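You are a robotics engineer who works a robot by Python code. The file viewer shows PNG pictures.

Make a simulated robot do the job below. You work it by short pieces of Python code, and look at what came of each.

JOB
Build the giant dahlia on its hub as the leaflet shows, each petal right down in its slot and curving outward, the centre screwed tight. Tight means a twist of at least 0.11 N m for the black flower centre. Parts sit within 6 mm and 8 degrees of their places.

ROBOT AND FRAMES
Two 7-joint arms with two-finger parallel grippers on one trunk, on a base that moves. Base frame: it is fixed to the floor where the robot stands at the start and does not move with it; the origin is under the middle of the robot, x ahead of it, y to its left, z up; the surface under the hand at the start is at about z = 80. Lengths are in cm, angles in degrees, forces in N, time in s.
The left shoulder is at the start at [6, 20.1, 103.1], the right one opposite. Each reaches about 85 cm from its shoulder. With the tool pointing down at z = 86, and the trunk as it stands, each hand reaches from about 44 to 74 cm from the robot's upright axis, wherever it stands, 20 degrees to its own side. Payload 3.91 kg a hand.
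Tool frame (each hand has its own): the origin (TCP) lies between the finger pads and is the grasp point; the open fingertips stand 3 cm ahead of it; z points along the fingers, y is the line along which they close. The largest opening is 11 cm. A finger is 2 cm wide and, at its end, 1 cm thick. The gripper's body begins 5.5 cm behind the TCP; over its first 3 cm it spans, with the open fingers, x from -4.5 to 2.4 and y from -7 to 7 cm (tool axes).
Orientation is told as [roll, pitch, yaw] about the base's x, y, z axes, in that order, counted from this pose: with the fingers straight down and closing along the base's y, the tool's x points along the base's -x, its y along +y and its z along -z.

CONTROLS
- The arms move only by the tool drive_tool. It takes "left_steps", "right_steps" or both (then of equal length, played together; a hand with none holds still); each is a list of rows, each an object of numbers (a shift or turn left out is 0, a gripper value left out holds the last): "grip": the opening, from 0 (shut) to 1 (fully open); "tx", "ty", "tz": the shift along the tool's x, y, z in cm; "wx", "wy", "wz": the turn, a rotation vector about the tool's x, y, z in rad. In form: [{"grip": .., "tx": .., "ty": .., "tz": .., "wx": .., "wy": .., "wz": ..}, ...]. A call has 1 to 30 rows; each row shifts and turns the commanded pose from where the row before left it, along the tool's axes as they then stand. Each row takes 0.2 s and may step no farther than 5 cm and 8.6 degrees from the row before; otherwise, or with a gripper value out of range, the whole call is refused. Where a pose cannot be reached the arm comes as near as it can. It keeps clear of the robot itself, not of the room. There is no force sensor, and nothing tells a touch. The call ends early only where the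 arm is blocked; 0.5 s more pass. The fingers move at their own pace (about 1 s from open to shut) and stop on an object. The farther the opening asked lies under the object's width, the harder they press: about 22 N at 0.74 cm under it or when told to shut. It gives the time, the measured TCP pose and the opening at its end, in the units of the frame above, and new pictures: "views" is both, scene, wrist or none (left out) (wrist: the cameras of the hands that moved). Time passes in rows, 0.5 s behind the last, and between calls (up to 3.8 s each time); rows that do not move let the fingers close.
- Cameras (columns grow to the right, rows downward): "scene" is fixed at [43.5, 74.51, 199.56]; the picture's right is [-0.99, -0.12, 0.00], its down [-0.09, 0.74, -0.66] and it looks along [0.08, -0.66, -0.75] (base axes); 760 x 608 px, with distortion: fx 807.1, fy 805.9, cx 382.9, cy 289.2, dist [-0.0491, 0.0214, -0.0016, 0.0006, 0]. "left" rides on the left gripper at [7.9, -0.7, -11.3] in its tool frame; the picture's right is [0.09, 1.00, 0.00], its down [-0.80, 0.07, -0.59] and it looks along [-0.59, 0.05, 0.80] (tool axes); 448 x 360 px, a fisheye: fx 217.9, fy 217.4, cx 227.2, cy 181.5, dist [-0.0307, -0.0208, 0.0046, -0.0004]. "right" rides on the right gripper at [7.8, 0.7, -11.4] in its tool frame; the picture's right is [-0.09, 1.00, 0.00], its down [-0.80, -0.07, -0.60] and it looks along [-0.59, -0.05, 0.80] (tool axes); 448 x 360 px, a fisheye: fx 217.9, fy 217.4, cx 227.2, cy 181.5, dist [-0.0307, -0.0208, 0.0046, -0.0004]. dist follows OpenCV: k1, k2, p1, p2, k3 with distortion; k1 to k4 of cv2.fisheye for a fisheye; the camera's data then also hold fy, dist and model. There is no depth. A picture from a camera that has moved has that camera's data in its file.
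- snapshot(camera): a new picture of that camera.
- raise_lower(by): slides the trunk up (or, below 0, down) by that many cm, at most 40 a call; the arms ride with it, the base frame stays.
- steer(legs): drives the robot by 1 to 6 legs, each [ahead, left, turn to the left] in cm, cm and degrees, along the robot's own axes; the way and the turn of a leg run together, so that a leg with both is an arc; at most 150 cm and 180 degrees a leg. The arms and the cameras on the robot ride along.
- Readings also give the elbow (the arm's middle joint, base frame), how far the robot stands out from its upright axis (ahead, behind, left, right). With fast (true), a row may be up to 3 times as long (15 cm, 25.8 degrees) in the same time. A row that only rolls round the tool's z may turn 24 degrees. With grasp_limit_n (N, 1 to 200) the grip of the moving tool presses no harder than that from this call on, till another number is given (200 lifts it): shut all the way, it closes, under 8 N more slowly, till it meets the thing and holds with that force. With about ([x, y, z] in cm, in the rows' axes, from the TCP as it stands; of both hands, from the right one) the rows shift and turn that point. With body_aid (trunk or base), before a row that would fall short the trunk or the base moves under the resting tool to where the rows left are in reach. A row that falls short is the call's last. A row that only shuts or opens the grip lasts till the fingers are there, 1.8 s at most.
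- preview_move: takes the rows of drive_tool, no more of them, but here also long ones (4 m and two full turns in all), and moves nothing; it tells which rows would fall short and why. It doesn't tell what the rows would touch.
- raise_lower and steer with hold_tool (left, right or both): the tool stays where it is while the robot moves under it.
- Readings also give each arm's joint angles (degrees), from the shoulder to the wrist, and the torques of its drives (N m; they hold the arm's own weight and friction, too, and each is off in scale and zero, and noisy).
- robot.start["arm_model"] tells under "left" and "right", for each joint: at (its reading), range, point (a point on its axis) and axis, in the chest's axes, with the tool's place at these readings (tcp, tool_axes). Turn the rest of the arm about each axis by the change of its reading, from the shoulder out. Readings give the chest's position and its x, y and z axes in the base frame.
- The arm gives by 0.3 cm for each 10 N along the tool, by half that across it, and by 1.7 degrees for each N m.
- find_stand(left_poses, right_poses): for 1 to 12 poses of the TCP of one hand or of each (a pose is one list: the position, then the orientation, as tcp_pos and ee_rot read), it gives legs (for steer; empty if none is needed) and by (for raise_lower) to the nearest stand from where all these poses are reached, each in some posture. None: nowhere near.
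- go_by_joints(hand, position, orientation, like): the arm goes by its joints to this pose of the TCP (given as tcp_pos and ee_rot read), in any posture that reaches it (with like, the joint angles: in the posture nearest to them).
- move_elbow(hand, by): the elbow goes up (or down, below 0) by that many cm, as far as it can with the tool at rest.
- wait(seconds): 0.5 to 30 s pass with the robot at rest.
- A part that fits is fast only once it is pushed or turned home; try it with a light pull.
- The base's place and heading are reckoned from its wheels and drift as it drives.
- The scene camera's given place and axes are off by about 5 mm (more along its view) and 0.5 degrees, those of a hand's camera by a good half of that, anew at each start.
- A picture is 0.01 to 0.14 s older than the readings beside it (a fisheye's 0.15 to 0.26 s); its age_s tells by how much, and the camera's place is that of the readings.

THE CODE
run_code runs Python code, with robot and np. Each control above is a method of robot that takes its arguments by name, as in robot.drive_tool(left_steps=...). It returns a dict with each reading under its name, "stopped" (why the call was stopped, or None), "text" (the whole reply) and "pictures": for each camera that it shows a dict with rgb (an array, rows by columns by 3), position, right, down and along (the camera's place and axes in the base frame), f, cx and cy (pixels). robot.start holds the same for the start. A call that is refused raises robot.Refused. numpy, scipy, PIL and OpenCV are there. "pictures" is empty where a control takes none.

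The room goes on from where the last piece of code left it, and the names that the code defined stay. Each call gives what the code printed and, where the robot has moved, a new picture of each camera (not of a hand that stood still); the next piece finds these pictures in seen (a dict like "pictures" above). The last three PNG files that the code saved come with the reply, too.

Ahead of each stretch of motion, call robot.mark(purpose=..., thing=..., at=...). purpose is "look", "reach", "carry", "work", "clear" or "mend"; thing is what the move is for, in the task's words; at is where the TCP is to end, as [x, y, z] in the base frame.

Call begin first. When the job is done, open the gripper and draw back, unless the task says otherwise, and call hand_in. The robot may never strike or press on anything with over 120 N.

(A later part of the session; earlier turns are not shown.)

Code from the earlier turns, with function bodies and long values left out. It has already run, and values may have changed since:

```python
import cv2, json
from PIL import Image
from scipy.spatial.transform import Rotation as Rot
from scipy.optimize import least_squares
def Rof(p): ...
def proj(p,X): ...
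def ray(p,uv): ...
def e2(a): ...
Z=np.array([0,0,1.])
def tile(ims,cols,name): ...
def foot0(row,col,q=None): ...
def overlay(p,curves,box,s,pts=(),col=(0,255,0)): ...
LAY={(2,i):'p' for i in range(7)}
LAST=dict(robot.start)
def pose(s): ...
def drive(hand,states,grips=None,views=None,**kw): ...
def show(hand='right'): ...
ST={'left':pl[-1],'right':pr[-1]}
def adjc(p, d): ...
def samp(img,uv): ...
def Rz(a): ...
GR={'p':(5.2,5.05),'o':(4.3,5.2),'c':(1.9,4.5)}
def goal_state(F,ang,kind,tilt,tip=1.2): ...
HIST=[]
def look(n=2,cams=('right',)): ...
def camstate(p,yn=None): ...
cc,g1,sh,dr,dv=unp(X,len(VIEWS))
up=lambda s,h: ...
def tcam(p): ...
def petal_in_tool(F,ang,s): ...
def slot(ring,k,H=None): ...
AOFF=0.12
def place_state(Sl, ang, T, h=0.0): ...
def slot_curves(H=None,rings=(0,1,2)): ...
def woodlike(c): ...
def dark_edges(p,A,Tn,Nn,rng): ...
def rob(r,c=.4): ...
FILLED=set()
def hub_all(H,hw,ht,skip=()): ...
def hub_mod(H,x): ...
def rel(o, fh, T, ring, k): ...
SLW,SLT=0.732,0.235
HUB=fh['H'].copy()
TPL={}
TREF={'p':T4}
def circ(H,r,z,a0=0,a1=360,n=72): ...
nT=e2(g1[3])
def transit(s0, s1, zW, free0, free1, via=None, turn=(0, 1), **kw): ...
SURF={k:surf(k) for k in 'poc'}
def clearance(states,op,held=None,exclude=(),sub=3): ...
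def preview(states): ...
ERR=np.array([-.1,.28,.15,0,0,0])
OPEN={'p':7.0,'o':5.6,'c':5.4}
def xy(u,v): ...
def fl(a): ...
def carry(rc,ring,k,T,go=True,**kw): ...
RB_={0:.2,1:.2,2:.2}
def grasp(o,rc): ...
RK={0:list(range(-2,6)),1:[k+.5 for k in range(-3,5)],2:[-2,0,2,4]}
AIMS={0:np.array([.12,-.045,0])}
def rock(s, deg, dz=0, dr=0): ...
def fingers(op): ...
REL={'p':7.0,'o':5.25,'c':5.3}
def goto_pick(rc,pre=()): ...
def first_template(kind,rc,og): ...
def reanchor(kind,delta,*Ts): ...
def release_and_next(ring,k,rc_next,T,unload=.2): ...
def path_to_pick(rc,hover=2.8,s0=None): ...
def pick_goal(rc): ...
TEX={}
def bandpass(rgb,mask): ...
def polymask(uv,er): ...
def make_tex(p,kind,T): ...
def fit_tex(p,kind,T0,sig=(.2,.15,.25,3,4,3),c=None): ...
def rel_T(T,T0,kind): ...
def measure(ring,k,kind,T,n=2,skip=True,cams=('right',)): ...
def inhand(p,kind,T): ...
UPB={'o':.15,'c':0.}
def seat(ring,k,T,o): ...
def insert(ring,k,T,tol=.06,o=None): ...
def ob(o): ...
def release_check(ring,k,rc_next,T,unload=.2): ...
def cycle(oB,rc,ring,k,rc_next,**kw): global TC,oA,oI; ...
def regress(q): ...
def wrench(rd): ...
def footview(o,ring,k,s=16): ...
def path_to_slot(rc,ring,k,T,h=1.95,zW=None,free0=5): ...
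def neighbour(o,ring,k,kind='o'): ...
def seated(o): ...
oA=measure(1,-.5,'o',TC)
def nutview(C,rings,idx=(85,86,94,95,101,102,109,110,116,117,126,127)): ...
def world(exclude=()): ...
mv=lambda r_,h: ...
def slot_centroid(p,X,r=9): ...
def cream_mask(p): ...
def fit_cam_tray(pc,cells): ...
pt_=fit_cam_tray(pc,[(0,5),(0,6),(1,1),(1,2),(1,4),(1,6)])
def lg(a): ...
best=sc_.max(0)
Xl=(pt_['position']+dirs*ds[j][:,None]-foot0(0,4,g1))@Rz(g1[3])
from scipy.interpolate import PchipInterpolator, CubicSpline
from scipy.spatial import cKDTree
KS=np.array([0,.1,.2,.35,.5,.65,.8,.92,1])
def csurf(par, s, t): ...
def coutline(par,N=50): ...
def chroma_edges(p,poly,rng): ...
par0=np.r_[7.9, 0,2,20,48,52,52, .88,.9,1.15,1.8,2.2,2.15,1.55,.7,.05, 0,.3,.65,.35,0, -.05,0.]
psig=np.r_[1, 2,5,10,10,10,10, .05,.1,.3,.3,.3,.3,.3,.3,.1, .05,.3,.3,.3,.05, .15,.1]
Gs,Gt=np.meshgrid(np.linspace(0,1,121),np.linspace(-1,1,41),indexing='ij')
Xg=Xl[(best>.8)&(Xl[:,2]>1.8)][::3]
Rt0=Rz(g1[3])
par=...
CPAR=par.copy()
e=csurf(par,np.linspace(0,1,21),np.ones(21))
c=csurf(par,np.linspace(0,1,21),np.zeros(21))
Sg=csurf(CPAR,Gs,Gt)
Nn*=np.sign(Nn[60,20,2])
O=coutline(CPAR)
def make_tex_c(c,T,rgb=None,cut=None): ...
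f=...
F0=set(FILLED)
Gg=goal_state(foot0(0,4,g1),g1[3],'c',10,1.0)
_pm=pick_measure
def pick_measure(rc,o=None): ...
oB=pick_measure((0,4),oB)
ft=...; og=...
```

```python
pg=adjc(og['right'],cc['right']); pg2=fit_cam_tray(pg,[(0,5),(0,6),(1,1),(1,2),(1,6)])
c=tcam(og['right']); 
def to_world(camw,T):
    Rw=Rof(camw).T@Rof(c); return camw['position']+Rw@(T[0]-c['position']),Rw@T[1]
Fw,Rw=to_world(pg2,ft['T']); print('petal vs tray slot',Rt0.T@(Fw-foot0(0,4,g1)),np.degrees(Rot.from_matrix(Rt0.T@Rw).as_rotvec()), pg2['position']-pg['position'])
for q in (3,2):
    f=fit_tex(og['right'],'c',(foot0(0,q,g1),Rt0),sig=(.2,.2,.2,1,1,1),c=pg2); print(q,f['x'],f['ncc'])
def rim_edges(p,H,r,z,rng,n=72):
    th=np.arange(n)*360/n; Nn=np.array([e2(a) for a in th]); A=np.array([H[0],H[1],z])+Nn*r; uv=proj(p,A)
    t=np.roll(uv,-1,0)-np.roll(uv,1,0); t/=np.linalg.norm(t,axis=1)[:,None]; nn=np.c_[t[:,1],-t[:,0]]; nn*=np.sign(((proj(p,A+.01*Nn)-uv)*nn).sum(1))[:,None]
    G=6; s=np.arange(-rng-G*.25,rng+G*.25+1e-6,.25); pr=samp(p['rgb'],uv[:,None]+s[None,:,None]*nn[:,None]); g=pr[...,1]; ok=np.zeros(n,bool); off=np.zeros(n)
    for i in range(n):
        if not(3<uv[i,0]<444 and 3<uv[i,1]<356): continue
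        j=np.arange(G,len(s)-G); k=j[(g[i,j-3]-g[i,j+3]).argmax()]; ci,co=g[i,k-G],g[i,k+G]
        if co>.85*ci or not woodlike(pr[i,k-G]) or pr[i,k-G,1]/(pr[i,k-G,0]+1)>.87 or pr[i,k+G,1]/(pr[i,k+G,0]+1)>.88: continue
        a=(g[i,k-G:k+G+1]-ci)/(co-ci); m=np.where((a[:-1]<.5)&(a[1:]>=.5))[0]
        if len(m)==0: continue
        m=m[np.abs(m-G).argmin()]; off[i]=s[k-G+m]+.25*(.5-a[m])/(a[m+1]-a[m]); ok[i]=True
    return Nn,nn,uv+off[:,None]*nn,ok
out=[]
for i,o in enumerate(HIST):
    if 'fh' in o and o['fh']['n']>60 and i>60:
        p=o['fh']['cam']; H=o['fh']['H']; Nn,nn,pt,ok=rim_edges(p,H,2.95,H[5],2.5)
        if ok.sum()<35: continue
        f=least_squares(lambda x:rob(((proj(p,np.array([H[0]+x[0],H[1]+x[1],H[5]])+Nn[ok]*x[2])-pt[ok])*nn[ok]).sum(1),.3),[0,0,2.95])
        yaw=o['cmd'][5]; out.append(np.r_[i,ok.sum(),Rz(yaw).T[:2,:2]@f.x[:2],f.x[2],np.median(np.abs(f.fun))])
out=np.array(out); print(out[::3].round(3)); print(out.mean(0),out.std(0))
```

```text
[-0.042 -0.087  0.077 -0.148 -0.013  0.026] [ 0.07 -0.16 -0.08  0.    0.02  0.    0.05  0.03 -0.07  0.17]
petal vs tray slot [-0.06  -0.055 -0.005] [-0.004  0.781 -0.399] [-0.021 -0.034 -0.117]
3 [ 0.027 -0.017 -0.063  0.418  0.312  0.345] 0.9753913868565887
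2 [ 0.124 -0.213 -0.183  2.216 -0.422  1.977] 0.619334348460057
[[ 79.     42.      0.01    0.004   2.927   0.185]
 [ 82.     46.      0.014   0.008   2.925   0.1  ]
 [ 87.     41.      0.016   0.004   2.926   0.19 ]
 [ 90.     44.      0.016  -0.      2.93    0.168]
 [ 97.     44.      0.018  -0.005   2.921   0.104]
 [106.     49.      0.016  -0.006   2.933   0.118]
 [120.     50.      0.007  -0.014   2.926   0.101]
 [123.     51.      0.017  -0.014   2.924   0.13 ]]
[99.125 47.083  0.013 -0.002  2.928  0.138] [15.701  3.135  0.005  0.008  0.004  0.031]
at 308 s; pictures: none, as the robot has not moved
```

```python
f1=fit_tex(og['right'],'c',TREF['c'],sig=(.2,.15,.25,.4,.4,.4)); Fw,Rw=to_world(pg2,f1['T']); print(f1['x'],f1['ncc'],Rt0.T@(Fw-foot0(0,4,g1)),np.degrees(Rot.from_matrix(Rt0.T@Rw).as_rotvec()))
TEXC0=TEX['c']; TC=f1['T']; print(make_tex_c(c,TC,rgb=og['right']['rgb']))
def occl(p,H,held=None,skip=(),grow=2.5):
    m=np.zeros(p['rgb'].shape[:2],np.uint8)
    polys=[cv2.convexHull(proj(p,np.r_[circ(H,.78,H[5]),circ(H,.78,88.5),circ(H,.35,89.6)]).astype(np.float32))[:,0]]
    for rk in FILLED:
        if rk[0]==2 and rk not in skip:
            Sl,a=slot(*rk,H); W=Sl-e2(a)*AOFF+SURF['c']@Rz(a).T; W=W[(W-p['position'])@p['along']>1]
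            polys.append(cv2.convexHull(proj(p,W).astype(np.float32))[:,0])
    if held is not None: polys.append(held)
    for q in polys: cv2.fillPoly(m,[np.round(q).astype(np.int32)],1)
    return cv2.distanceTransform(1-m,cv2.DIST_L2,3)>grow
def fit_hub2(p,H,skip=(),held=None,sig=(.4,.4,.25,.3)):
    x=np.zeros(7); sg=np.r_[sig,[.1]*3]; free=[rk for rk in [(2,k) for k in RK[2]] if rk not in FILLED and rk not in skip]; yaw=ST['right'][5]
    def vis(m,uv): q=np.round(uv).astype(int); return m[q[:,1].clip(0,359),q[:,0].clip(0,447)]
    def rimP(Hn,Nn): return np.array([Hn[0],Hn[1],Hn[5]])+e2(yaw)*.013+Nn*2.928
    for rng in(6,3,1.5,1.5):
        pa=adjc(p,np.r_[0,0,0,x[4:]]); Hn=hub_mod(H,x); m=occl(pa,Hn,held,skip)
        Nn,nn,pt,ok=rim_edges(pa,Hn,2.93,Hn[5],rng,n=120); ok&=vis(m,pt); use=len(free)>0 and rng<6
        if use: A,Tn,N2=hub_all(Hn,SLW,SLT,skip); n2,pt2,ok2=dark_edges(pa,A,Tn,N2,min(rng,2.5)); ok2&=vis(m,pt2)
        def rs(x):
            pa=adjc(p,np.r_[0,0,0,x[4:]]); Hn=hub_mod(H,x); r=[((proj(pa,rimP(Hn,Nn[ok]))-pt[ok])*nn[ok]).sum(1)]
            if use and ok2.any(): r.append(((proj(pa,hub_all(Hn,SLW,SLT,skip)[0][ok2])-pt2[ok2])*n2[ok2]).sum(1))
            r=np.concatenate(r); cs=max(rng/8,.25); return np.r_[np.sign(r)*cs*np.sqrt(np.log1p((r/cs)**2))/.25,x/sg]
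        f=least_squares(rs,x,x_scale=sg); x=f.x
    n=len(f.fun)-7
    return dict(x=x,H=hub_mod(H,x),n=n,med=float(np.median(np.abs(f.fun[:n]))*.25),sd=np.sqrt(np.diag(np.linalg.inv(f.jac.T@f.jac))),pts=np.r_[pt[ok],pt2[ok2]] if use else pt[ok],cam=adjc(p,np.r_[0,0,0,x[4:]]))
_measure=measure
def measure(ring,k,kind,T,n=3,skip=True,cams=('right',)):
    o=look(n,cams); pc=adjc(o['right'],cc['right']); ft=inhand(o['right'],kind,T); c=tcam(o['right'])
    held=cv2.convexHull(proj(c,np.r_[ft['W'],ft['T'][0]+np.array([[0,-.75,-1.25],[0,.75,-1.25]])@ft['T'][1].T]).astype(np.float32))[:,0]
    fh=fit_hub2(pc,HUB,skip=[(ring,k)],held=held)
    d,rv=rel(o,fh,T,ring,k); d2,rv2=rel(o,fh,ft['T'],ring,k)
    print('hub',fh['x'][:4],fh['n'],round(fh['med'],2),fh['sd'][:3],'| inhand',ft['x'],round(ft['ncc'],2)); print('   rel',d,rv,'| refit',d2,rv2)
    o.update(fh=fh,ft=ft,d=d,rv=rv,d2=d2,rv2=rv2); return o
def view(o,name='a.png',box=(150,30,300,200),s=6):
    c=tcam(o['right']); H=o['fh']['H']; cv=[proj(o['fh']['cam'],q) for q in slot_curves(H)[-4:]]+[proj(c,o['ft']['W'])]
    Image.fromarray(overlay(o['right'],cv,box,s,pts=o['fh']['pts'])).save(name)
fh=fit_hub2(adjc(oA['right'],cc['right']),HUB); print(fh['x'],fh['n'],fh['med'],fh['sd'],oA['fh']['x'][:4])
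RB_[2]=.1
for k in RK[2]:
    pts=path_to_slot((0,4),2,k,TC); print(k,len(pts),clearance(pts,4.5,('c',TC)),preview(pts))
```

```text
[-0.085 -0.013  0.084  0.136  0.114 -0.149] 0.9735681575851609 [-0.023 -0.06  -0.02 ] [-0.09   0.1   -0.387]
3491
[ 0.078 -0.144  0.106  0.043 -0.003  0.009  0.023] 125 0.09970786034928553 [0.024 0.023 0.012 0.199 0.096 0.097 0.095] [ 0.096 -0.154  0.078  0.013]
-2 19 {'petal-hub(1, -1.5)': (1.5, 18.0), 'petal-post': (1.5, 18.0), 'petal-hub(1, -2.5)': (1.7, 18.0), 'hand-hub(1, -1.5)': (1.9, 18.0), 'hand-hub(1, -2.5)': (2.0, 18.0)} every row is in reach
0 18 {'petal-post': (1.4, 15.7), 'petal-hub(1, -0.5)': (1.5, 17.0), 'petal-hub(1, -1.5)': (1.7, 12.0), 'petal-hub(1, 0.5)': (1.8, 17.0), 'hand-hub(1, -0.5)': (2.0, 17.0)} every row is in reach
2 21 {'petal-post': (0.9, 17.7), 'petal-hub(1, -1.5)': (1.9, 14.3), 'hand-tray(0, 3)': (2.1, 0.7), 'hand-hub(1, 2.5)': (2.2, 20.0), 'hand-hub(1, 1.5)': (2.2, 20.0)} every row is in reach
4 31 {'petal-post': (1.1, 28.3), 'petal-hub(1, -2.5)': (2.0, 24.0), 'hand-tray(0, 3)': (2.1, 0.7), 'hand-hub(1, 4.5)': (2.1, 30.0), 'hand-hub(1, 3.5)': (2.2, 30.0)} every row is in reach
at 308 s; pictures: scene
```

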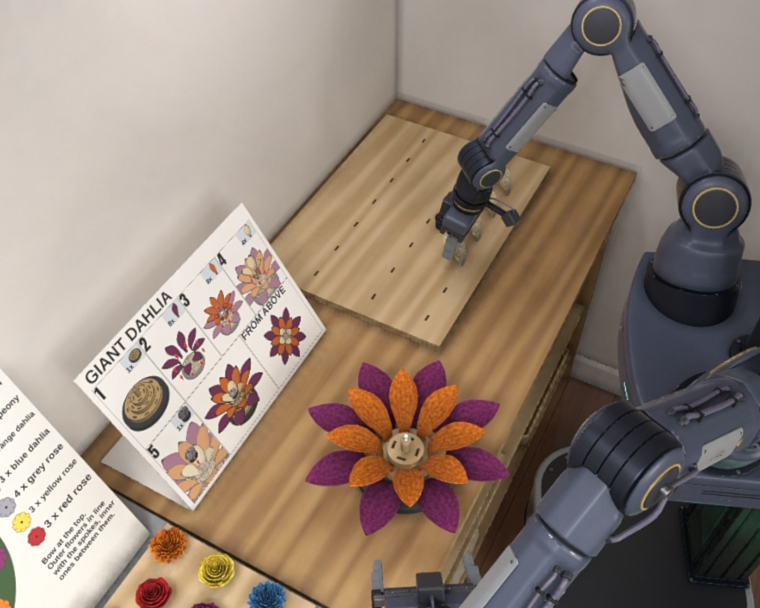

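```python
def path_to_slot(rc,ring,k,T,h=1.95,zW=122.5,free0=4):
    Sl,a=slot(ring,k); G=place_state(Sl+e2(a)*RB_[ring],a,T,h)-ERR
    return transit(ST['right'],G,zW,free0,4.5,turn=(0,.95),a0=(.08,.2,.45,.8),a1=(.15,.4,.75))
AIMS[2]=np.array([-.02,-.05,0])
r=carry((0,4),2,2,TC)
if r is not None:
    oI=measure(2,2,'c',TC); view(oI)
```

```text
22 {'petal-post': (1.0, 19.3), 'hand-tray(0, 3)': (2.1, 0.7), 'hand-hub(1, 2.5)': (2.2, 21.0), 'hand-hub(1, 1.5)': (2.2, 21.0), 'hand-hub(1, 0.5)': (2.7, 21.0)}
every row is in reach
t 313.4 err [-0.04  0.25  0.3 ] [ 0.02 -0.27 -0.16] open 4.5 q [-27.5, 81.3, 31.9, 43.9, -45.5, 68.2, -20.7] tq [-5.51, -21.18, 3.89, -3.43, 0.1, -0.07, -0.03] chest [-3.68, -10.1, 110.99]
hub [ 0.164 -0.004 -0.05   0.061] 131 0.11 [0.033 0.031 0.023] | inhand [ 0.01  -0.001  0.001 -0.069 -0.779 -0.102] 0.98
   rel [ 0.073 -0.137  2.019] [-0.225 -0.073 -0.162] | refit [ 0.144 -0.14   1.993] [-0.294 -0.852 -0.263]
at 313 s; pictures: scene, right, a.png
```

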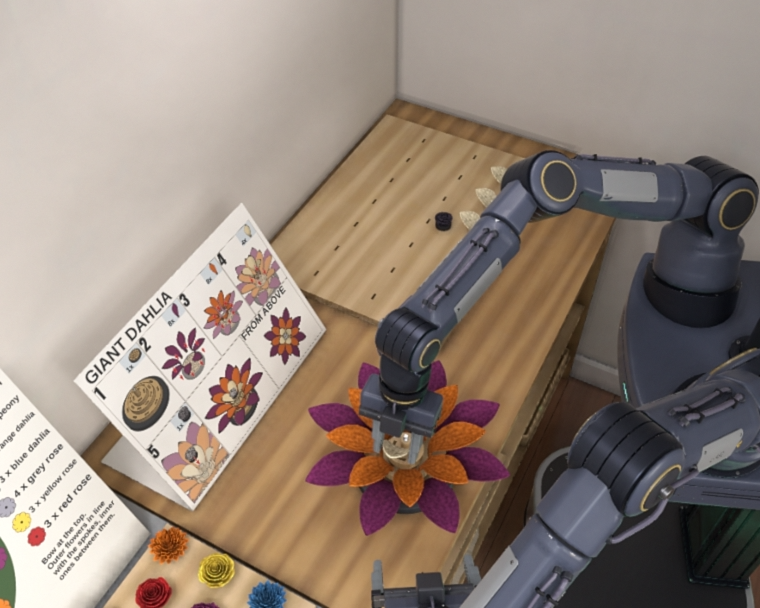

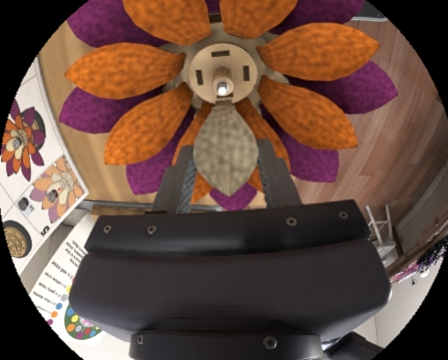

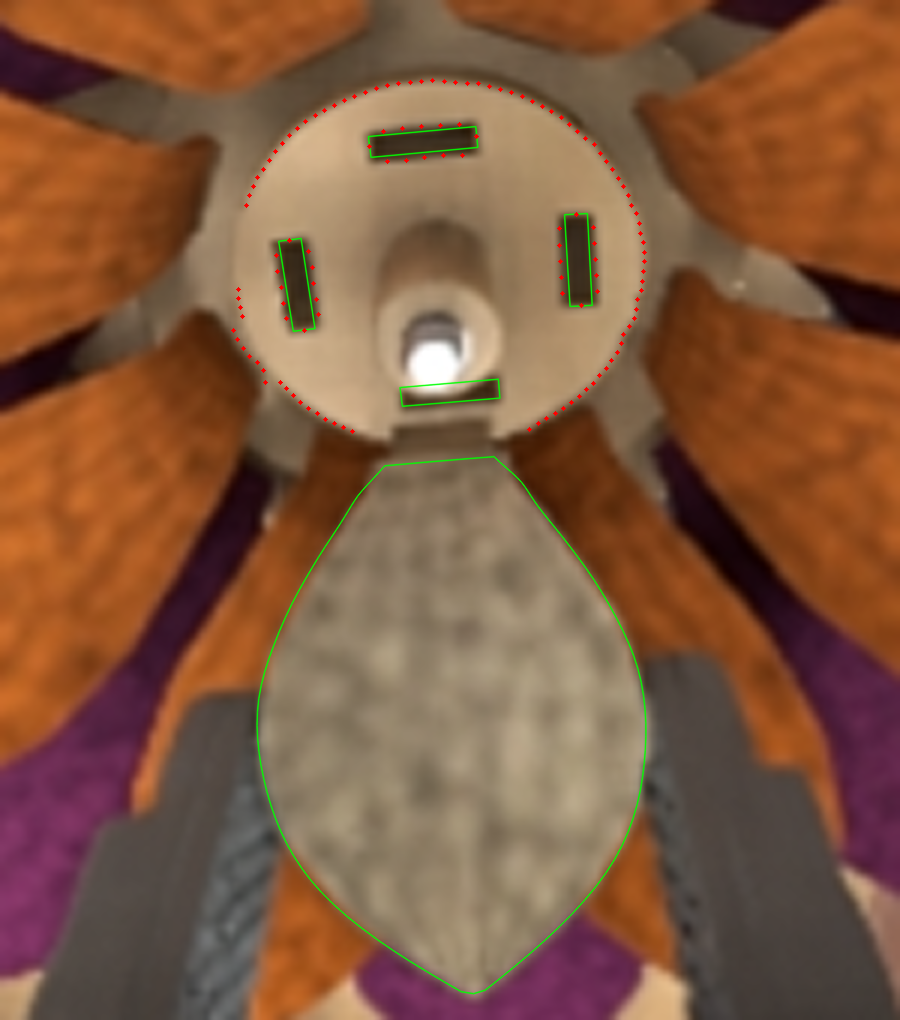

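```python
c=tcam(oI['right']); ims=[]
for T in (TC,oI['ft']['T']):
    tab=T[0]+np.array([[-.05,-.7,0],[-.05,-.7,-1.2],[-.05,.7,-1.2],[-.05,.7,0]])@T[1].T
    Sl,a=slot(2,2,oI['fh']['H'])
    ims.append(overlay(oI['right'],[proj(c,tab),proj(oI['fh']['cam'],slot_curves(oI['fh']['H'])[-2])],(205,85,245,120),17))
ims.append(overlay(oI['right'],[],(205,85,245,120),17))
Image.fromarray(footview(oI,2,2)).save('b.png'); tile(ims,2,'a.png')
```

```text
at 313 s; pictures: b.png, a.png
```

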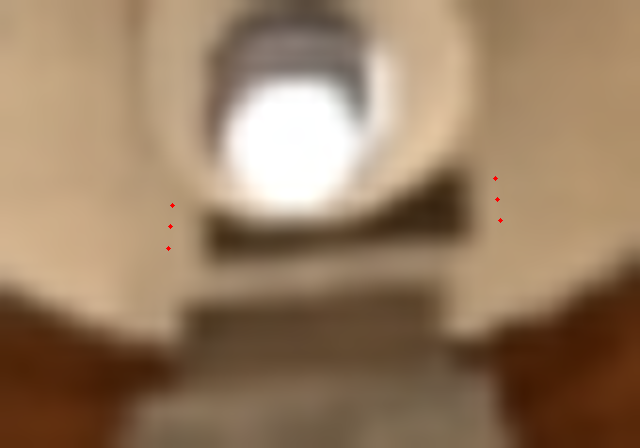

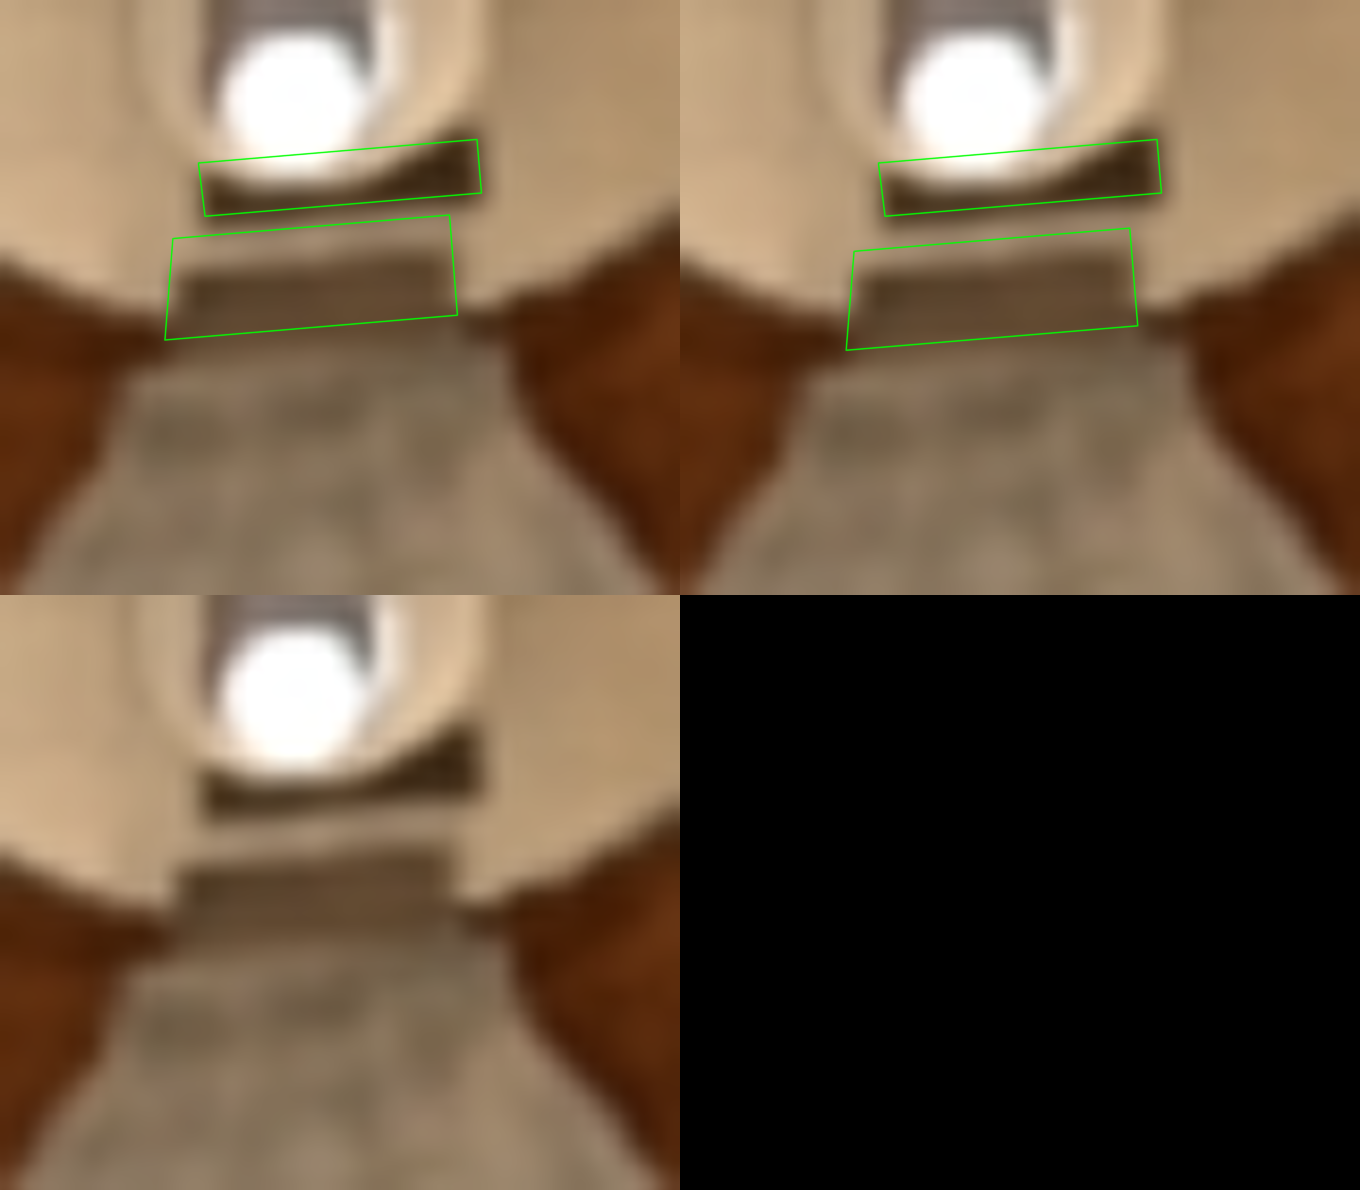

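```python
def tabtip(o,T):
    c=tcam(o['right']); a=np.arange(-.7,.6,.01); pr=np.mean([samp(o['right']['rgb'],proj(c,T[0]+np.c_[a,a*0+y,a*0-1.2]@T[1].T))[...,1] for y in np.linspace(-.45,.45,7)],0)
    d=pr[:-16]-pr[16:]; j=np.argmax(d*(a[8:-8]>-.35)); return round(a[j+8],2),round(d[j])
print('cream',tabtip(oI,TC),tabtip(oI,oI['ft']['T']))
for i,o in enumerate(HIST[:141]):
    if 'ft' in o and 'd2' in o and o['d2'][2]>1.85 and i>60: print(i,o['d2'].round(2),tabtip(o,o['ft']['T']))
```

```text
cream (np.float64(-0.34), 106) (np.float64(-0.35), 87)
120 [0.1  0.09 2.26] (np.float64(0.47), 28)
128 [-0.16  0.    2.11] (np.float64(-0.35), 74)
136 [ 0.07 -0.23  1.91] (np.float64(0.5), 21)
at 313 s; pictures: none, as the robot has not moved
```

```python
ims=[]
for i,o in enumerate(HIST):
    if 'ft' in o and 'd2' in o and o['d2'][2]>1.35 and i>76:
        c=tcam(o['right']); T=o['ft']['T']; kind='c' if i>141 else 'o'; aim=AIMS[1][0] if kind=='o' else 0
        tab=T[0]+np.array([[-.055-aim,-.7,0],[-.055-aim,-.7,-1.2],[-.055-aim,.7,-1.2],[-.055-aim,.7,0]])@T[1].T; uv=proj(c,tab).mean(0)
        im=overlay(o['right'],[proj(c,tab)],(uv[0]-17,uv[1]-14,uv[0]+17,uv[1]+10),10); cv2.putText(im,f"{i} {o['d2'].round(2)}",(4,16),0,.5,(255,255,0),1); ims.append(im)
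print(len(ims)); tile(ims[-16:],4,'a.png')
```

```text
19
at 313 s; pictures: a.png
```

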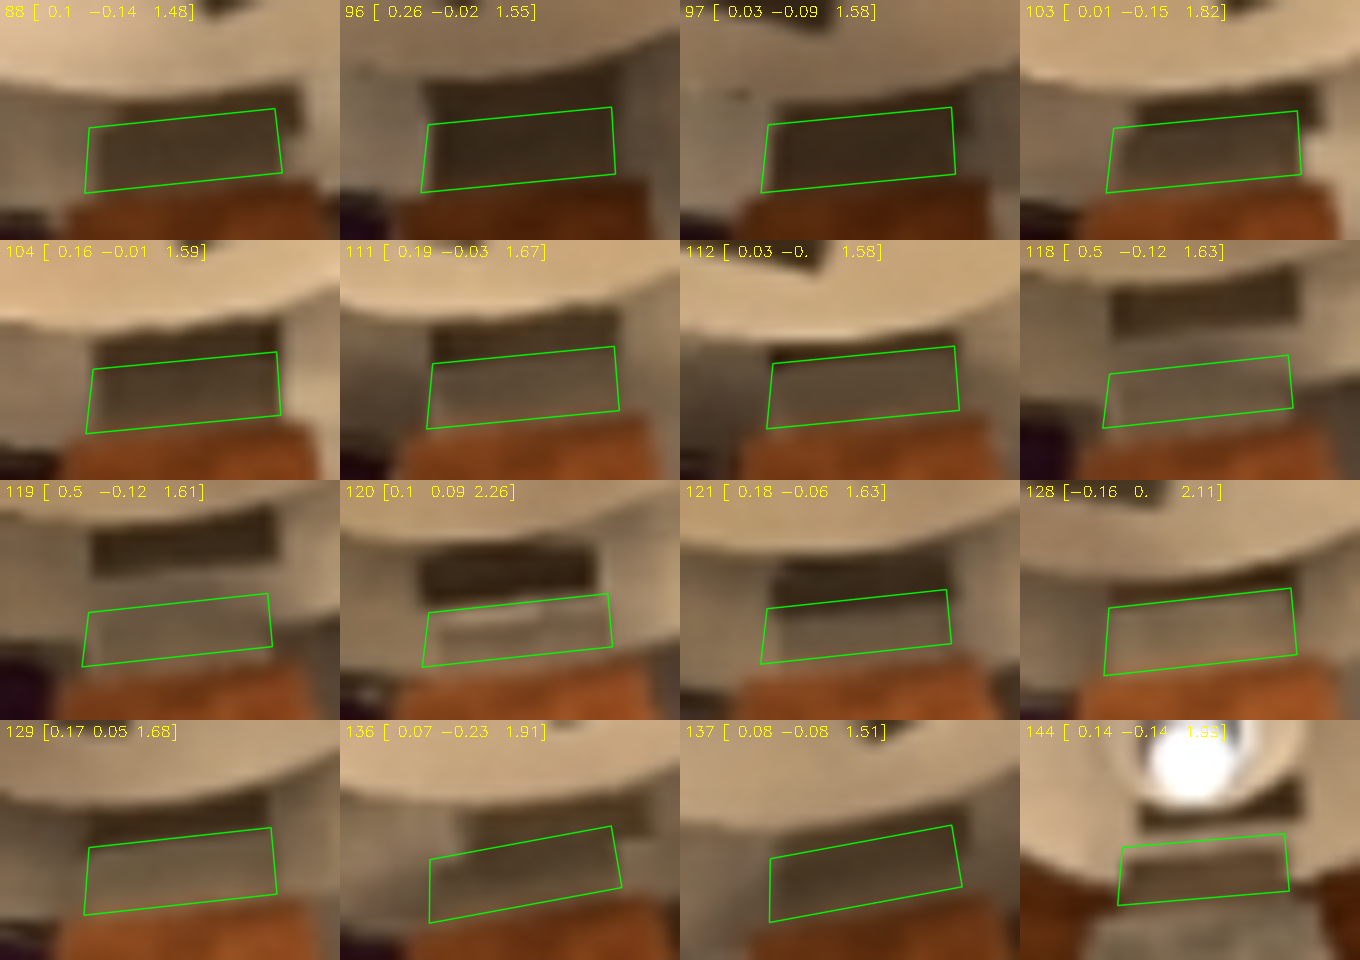

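```python
AIMS[2]=np.array([-.03,-.02,0])
robot.mark(purpose='carry',thing='cream petal',at=fl(up(ST['right'],-2)[:3]))
ok,TC,oI=insert(2,2,TC,o=oI); print(ok,wrench(LAST)[1]); view(oI)
```

```text
hub [ 0.092 -0.081 -0.232 -0.056] 132 0.12 [0.032 0.03  0.023] | inhand [ 0.005  0.003 -0.005 -0.338  0.177 -0.313] 0.98
   rel [-0.062  0.021  1.627] [-0.399 -0.854 -0.201] | refit [-0.071  0.009  1.629] [-0.734 -0.678 -0.518]
hub [-0.    -0.009 -0.097 -0.128] 134 0.12 [0.03  0.028 0.021] | inhand [ 0.001 -0.001 -0.004  0.208  0.626  0.127] 0.98
   rel [-0.013 -0.047  0.471] [-0.143 -0.804 -0.144] | refit [-0.06  -0.037  0.49 ] [ 0.065 -0.178 -0.016]
t 316.3 err [0.06 0.3  0.31] [-0.25 -0.1  -0.25] open 4.5 q [-26.5, 82.4, 31.2, 45.5, -45.8, 65.3, -20.3] tq [-4.8, -20.42, 3.12, -3.31, -0.17, -0.09, -0.02] chest [-3.7, -10.1, 110.99]
hub [ 0.005  0.066 -0.117 -0.033] 134 0.12 [0.029 0.027 0.02 ] | inhand [-0.029  0.     0.004  0.108 -1.021  0.166] 0.96
   rel [ 0.01  -0.051 -0.089] [-0.257 -1.292 -0.214] | refit [ 0.062 -0.048 -0.121] [-0.153 -2.312 -0.044]
True [-1.062  0.524  1.469]
at 316 s; pictures: scene, right, a.png
```

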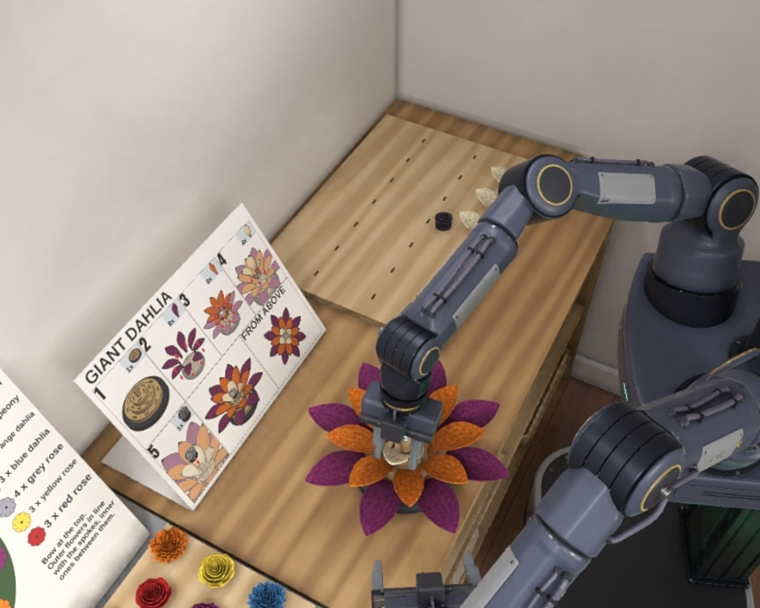

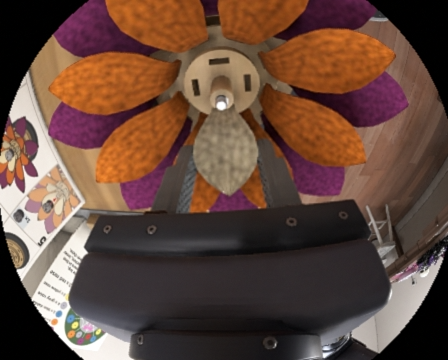

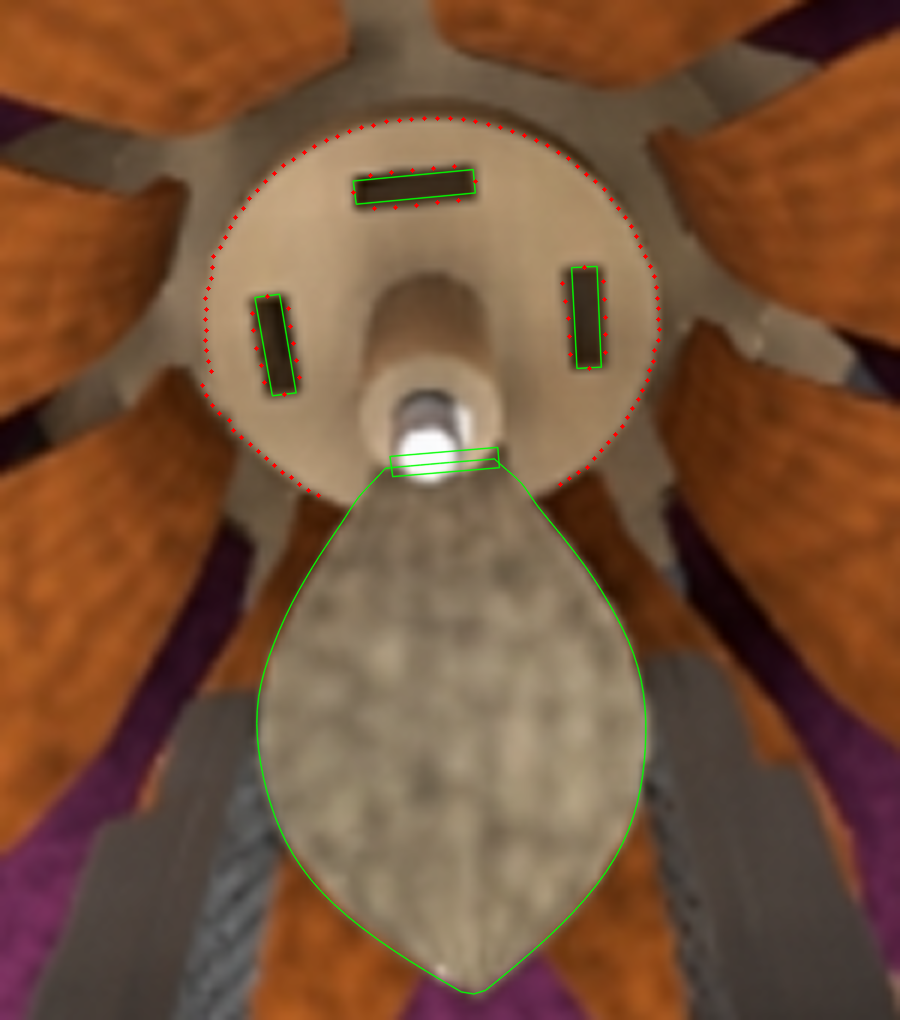

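```python
X,ref=TEX['c']; kp=X[:,2]>1.9; TEXC1=TEX['c']; TEX['c']=(X[kp],ref[kp]); print(kp.sum())
_fit_tex=fit_tex
TPLC=TPL['c']; O=TPLC[0].copy(); lo=O[:,2]<1.5; O[lo,2]=1.5; TPL['c']=(O,TPLC[1])
make_tex_c(tcam(og['right']),f1['T'],rgb=og['right']['rgb']); print(len(TEX['c'][1]))
for o in HIST[-4:]:
    f=inhand(o['right'],'c',f1['T']); print(f['x'],round(f['ncc'],3),rel(o,o['fh'],f['T'],2,2))
robot.mark(purpose='work',thing='cream petal',at=fl(up(ST['right'],-.25)[:3]))
G=rock(ST['right'],.3,-.25,0); drive('right',[G,G,G]); show(); oI=measure(2,2,'c',TC); print(wrench(LAST)[1])
```

```text
3281
3273
[-0.004 -0.     0.006 -0.141 -1.726 -0.084] 0.982 (array([ 0.204, -0.146,  1.965]), array([-0.368, -1.799, -0.243]))
[ 0.004 -0.001  0.004 -0.037 -1.152 -0.072] 0.981 (array([-0.039,  0.022,  1.616]), array([-0.368, -1.227, -0.169]))
[ 0.005  0.001 -0.008 -0.28  -1.266 -0.236] 0.981 (array([ 0.02 , -0.056,  0.444]), array([-0.355, -1.292, -0.277]))
[-0.004 -0.002 -0.     0.078 -0.831  0.072] 0.978 (array([-0.   , -0.047, -0.093]), array([-0.112, -1.344, -0.039]))
t 316.9 err [0.05 0.27 0.55] [ 0.26 -0.13 -0.13] open 4.5 q [-26.4, 82.4, 31.2, 45.7, -45.7, 65.1, -20.3] tq [-3.69, -17.48, 1.98, -2.72, -0.36, 0.29, -0.07] chest [-3.73, -10.1, 111.0]
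hub [-0.03   0.064 -0.108 -0.08 ] 134 0.1 [0.029 0.027 0.02 ] | inhand [-0.015 -0.001 -0.002  0.229 -0.106  0.256] 0.98
   rel [ 0.012 -0.053 -0.095] [-0.206 -1.461 -0.176] | refit [ 0.006 -0.046 -0.101] [ 0.02  -1.567  0.083]
[-1.377  1.191  6.392]
at 317 s; pictures: scene
```

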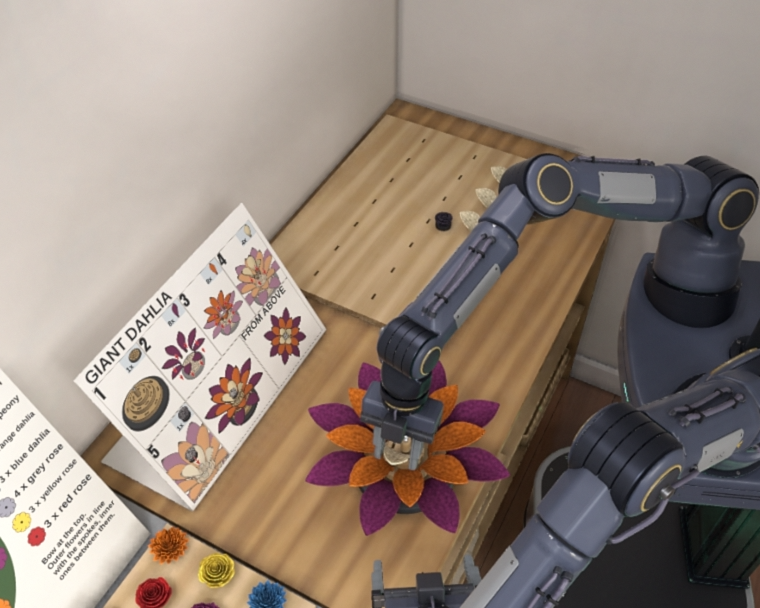

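```python
AIMS[2]=np.array([0.,-.04,0]); HS=-.095
def seated(o): return o['d2'][2]<HS+.08
def seat(ring,k,T,o):
    s=ST['right']; h=o['d'][2]-HS; robot.mark(purpose='work',thing='cream petal',at=fl(up(s,-h)[:3]))
    G=rock(s,0,-h-.22,float(np.clip(AIMS[2][0]-o['d'][0],-.2,.05)))
    drive('right',[s+(G-s)*f for f in(.4,.8,1,1)]); show(); o=measure(ring,k,'c',T); print('   force',wrench(LAST)[1]); return o
def release_and_next(ring,k,rc_next,T,unload=.2):
    robot.mark(purpose='clear',thing='cream petal',at=fl(up(ST['right'],3)[:3]))
    drive('right',[up(ST['right'],unload)]*2,[REL['c']/11]*2); FILLED.add((ring,k))
    oA=measure(ring,k,'c',T); s=ST['right']; ang=slot(ring,k)[1]
    side=float(np.clip(oA['ft']['x'][1],-.3,.3)); print('   open',LAST['right_opening'],'side',round(side,2))
    mv=lambda r_,h: s+np.r_[Rz(ang)@[r_,side,h],0,0,0]
    return oA,[mv(.15,.4),mv(.45,1.3),mv(.6,2.6)]
def release_check(ring,k,rc_next,T,unload=.2):
    oA,pre=release_and_next(ring,k,None,T,unload)
    if not seated(oA): print('HIGH after release'); return oA,None
    if rc_next is None: return oA,pre
    return oA,goto_pick(rc_next,pre)
oA,oB=release_check(2,2,(0,3),TC); view(oA)
```

```text
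hub [ 0.057  0.069 -0.122 -0.005] 135 0.12 [0.029 0.027 0.02 ] | inhand [ 0.34   0.141 -0.005  0.125  2.339  0.329] 0.96
   rel [-0.146 -0.171 -0.199] [-0.172 -1.052 -0.394] | refit [ 0.013 -0.033 -0.112] [-0.042  1.287 -0.067]
   open 5.2 side 0.14
22 {'hand-tray(0, 3)': (1.3, 17.0), 'hand-tray(0, 2)': (2.3, 17.0)} every row is in reach
t 322.5 err [-0.17  0.31  0.24] [-0.18  0.07 -0.03] open 5.59 q [21.1, 31.2, -0.2, 108.7, -41.1, 28.2, 33.3] tq [-3.92, -14.14, 1.96, -2.07, -0.09, -0.13, 0.01] chest [-3.81, -10.26, 111.09]
tray shift [-0.02   0.015 -0.5  ] 0.97 delta in tray axes [-0.195  0.057 -3.259]
at 323 s; pictures: scene, right, a.png
```

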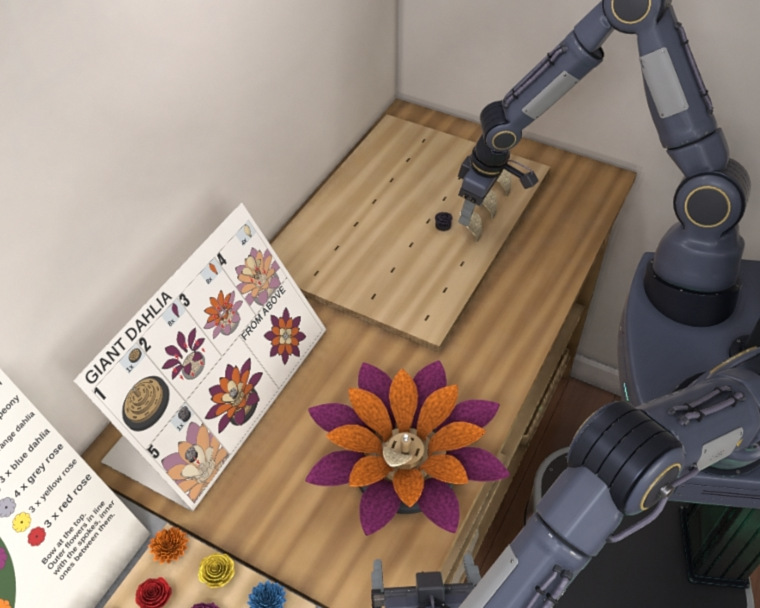

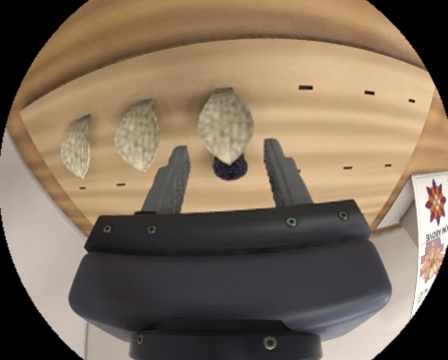

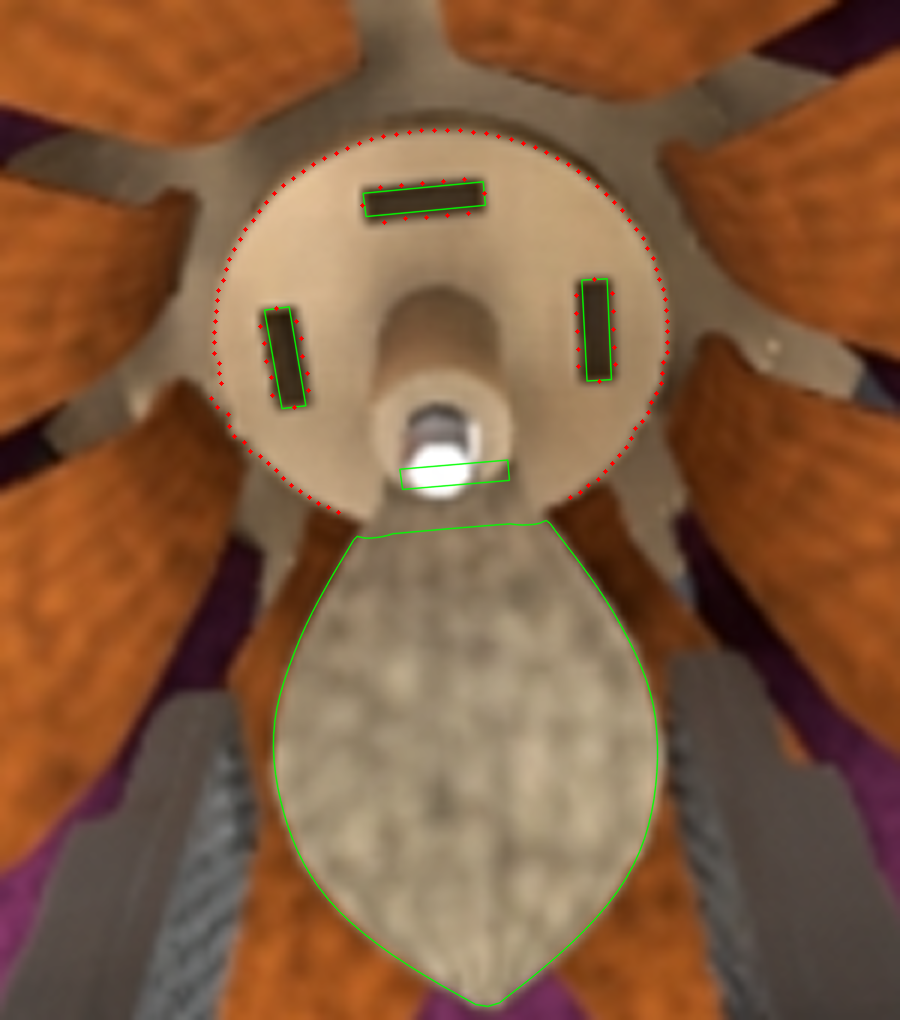

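```python
for o in (oB,look(3)):
    pc=adjc(o['right'],cc['right']); p2=fit_cam_tray(pc,[(0,4),(0,5),(0,6),(1,1),(1,2),(1,5)]); print(p2['position']-pc['position'], camstate(o['right'])-ST['right'])
    f=fit_tex(o['right'],'c',(foot0(0,3,g1),Rt0),sig=(.2,.2,.2,1,1,1),c=p2); print(f['x'],f['ncc'])
    pick_measure((0,3),o)
print(ST['right'],pick_goal((0,3)))
Image.fromarray(overlay(o['right'],[proj(tcam(o['right']),o['ft']['T'][0]+TPLC[0]@o['ft']['T'][1].T)],(150,70,300,220),7)).save('a.png')
```

```text
code102:6: RuntimeWarning: invalid value encountered in divide
  return np.array([(w*xx).sum(),(w*yy).sum()])/w.sum(),uv
Traceback (most recent call last):
  File "code116", line 2, in <module>
    pc=adjc(o['right'],cc['right']); p2=fit_cam_tray(pc,[(0,4),(0,5),(0,6),(1,1),(1,2),(1,5)]); print(p2['position']-pc['position'], camstate(o['right'])-ST['right'])
                                        ~~~~~~~~~~~~^^^^^^^^^^^^^^^^^^^^^^^^^^^^^^^^^^^^^^^^^^
  File "code103", line 3, in fit_cam_tray
    f=least_squares(lambda x:np.r_[((proj(adjc(pc,x),Xs)-ob)/.15).ravel(),x/[.15,.15,.15,.15,.15,.15]],np.zeros(6)); print(f.x,(f.fun[:-6]*.15).round(2)); return adjc(pc,f.x)
ValueError: Residuals are not finite in the initial point.
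at 323 s; pictures: none, as the robot has not moved
```

```python
for o in (oB,HIST[-1]):
    pc=adjc(o['right'],cc['right']); print([(q,proj(pc,foot0(*q,g1))[0].round()) for q in [(0,4),(0,5),(0,6),(1,1),(1,2),(1,5),(1,6)]])
    try:
        p2=fit_cam_tray(pc,[(0,4),(0,5),(0,6),(1,1),(1,2),(1,5)][:3]+[(1,2),(1,5)]); print(p2['position']-pc['position'])
        f=fit_tex(o['right'],'c',(foot0(0,3,g1),Rt0),sig=(.2,.2,.2,1,1,1),c=p2); print(f['x'],f['ncc'])
    except Exception as e: print(e)
    print(camstate(o['right'])-ST['right']); pick_measure((0,3),o)
print(ST['right'],pick_goal((0,3)))
Image.fromarray(overlay(pc,[proj(tcam(o['right']),o['ft']['T'][0]+TPLC[0]@o['ft']['T'][1].T)],(50,60,440,220),3.5,pts=[foot0(r,q,g1)+nT*AOFF for r in(0,1) for q in range(1,7)])).save('a.png')
```

```text
[((0, 4), array([307.,  88.])), ((0, 5), array([371.,  94.])), ((0, 6), array([413., 102.])), ((1, 1), array([119., 186.])), ((1, 2), array([171., 182.])), ((1, 5), array([348., 170.])), ((1, 6), array([388., 167.]))]
Residuals are not finite in the initial point.
[-0.002  0.201  0.026 -0.203  0.054  0.062]
tray shift [-0.02   0.015 -0.5  ] 0.97 delta in tray axes [-0.195  0.057 -3.259]
[((0, 4), array([307.,  88.])), ((0, 5), array([371.,  94.])), ((0, 6), array([413., 102.])), ((1, 1), array([119., 186.])), ((1, 2), array([171., 182.])), ((1, 5), array([348., 170.])), ((1, 6), array([388., 167.]))]
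Residuals are not finite in the initial point.
[-0.002  0.201  0.026 -0.203  0.054  0.062]
tray shift [-0.022  0.015 -0.498] 0.97 delta in tray axes [-0.197  0.057 -3.258]
[ 40.888 -46.302  90.677   0.    -10.    -21.309] [ 40.788 -46.022  88.027   0.    -10.    -21.309]
at 323 s; pictures: a.png
```

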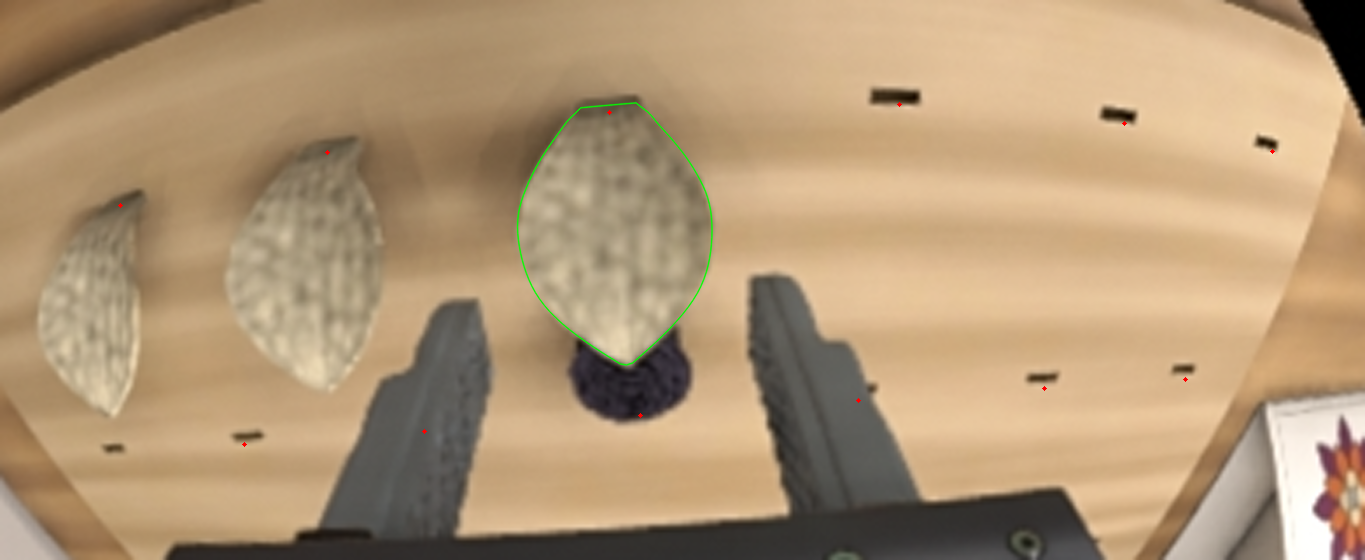

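```python
p2=fit_cam_tray(pc,[(0,4),(0,5),(0,6),(1,1),(1,5),(1,6)]); print(p2['position']-pc['position'])
f=fit_tex(o['right'],'c',(foot0(0,3,g1),Rt0),sig=(.2,.2,.2,1,1,1),c=p2); print(f['x'],f['ncc'])
print(p2['position'],pt_['position'],HIST[142]['cmd'],ST['right'], camstate(HIST[142]['right'])-HIST[142]['cmd'])
```

```text
[ 0.024  0.256 -0.274 -0.211 -0.148  0.178] [ 0.03 -0.21  0.12 -0.11  0.08 -0.04  0.11  0.11  0.01  0.12 -0.39  0.22]
[-0.012  0.026  0.375]
[ 0.011 -0.004 -0.082 -0.072  0.042 -0.126] 0.9757425606816631
[ 32.112 -41.851 100.898] [ 34.784 -34.242 100.494] [ 43.549 -38.763  90.647   0.    -10.    -21.309] [ 40.888 -46.302  90.677   0.    -10.    -21.309] [-0.09   0.323  0.291  0.057  0.069 -0.118]
at 323 s; pictures: none, as the robot has not moved
```

```python
def cycle(oB,rc,ring,k,rc_next,**kw):
    global TC,oI,oA
    op=grasp(oB,rc)
    og=look(3); ft=inhand(og['right'],'c',TREF['c']); print('grip',ft['x'],round(ft['ncc'],2)); TC=ft['T']
    if ft['ncc']<.9 or np.abs(ft['x'][3:]).max()>4 or abs(ft['x'][2])>.33 or ft['x'][0]>.25: print('CHECK grip'); return None
    if carry(rc,ring,k,TC,**kw) is None: return None
    ok,TC,oI=insert(ring,k,TC)
    if not ok: view(oI); return None
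    oA,oB=release_check(ring,k,rc_next,TC); view(oA); return oB
oB['delta'][2]+=.1
oB=cycle(oB,(0,3),2,4,(0,2))
```

```text
t 324.5 err [-0.16  0.15  0.28] [-0.33  0.24 -0.06] open 4.49 q [19.8, 35.7, -3.7, 108.8, -43.9, 23.1, 36.4] tq [-3.68, -13.09, 2.11, -1.45, 0.07, 0.05, -0.02] chest [-3.82, -10.25, 111.09]
grip [ 0.047 -0.017  0.381  0.296  0.938 -0.91 ] 0.98
CHECK grip
at 325 s; pictures: scene, right
```

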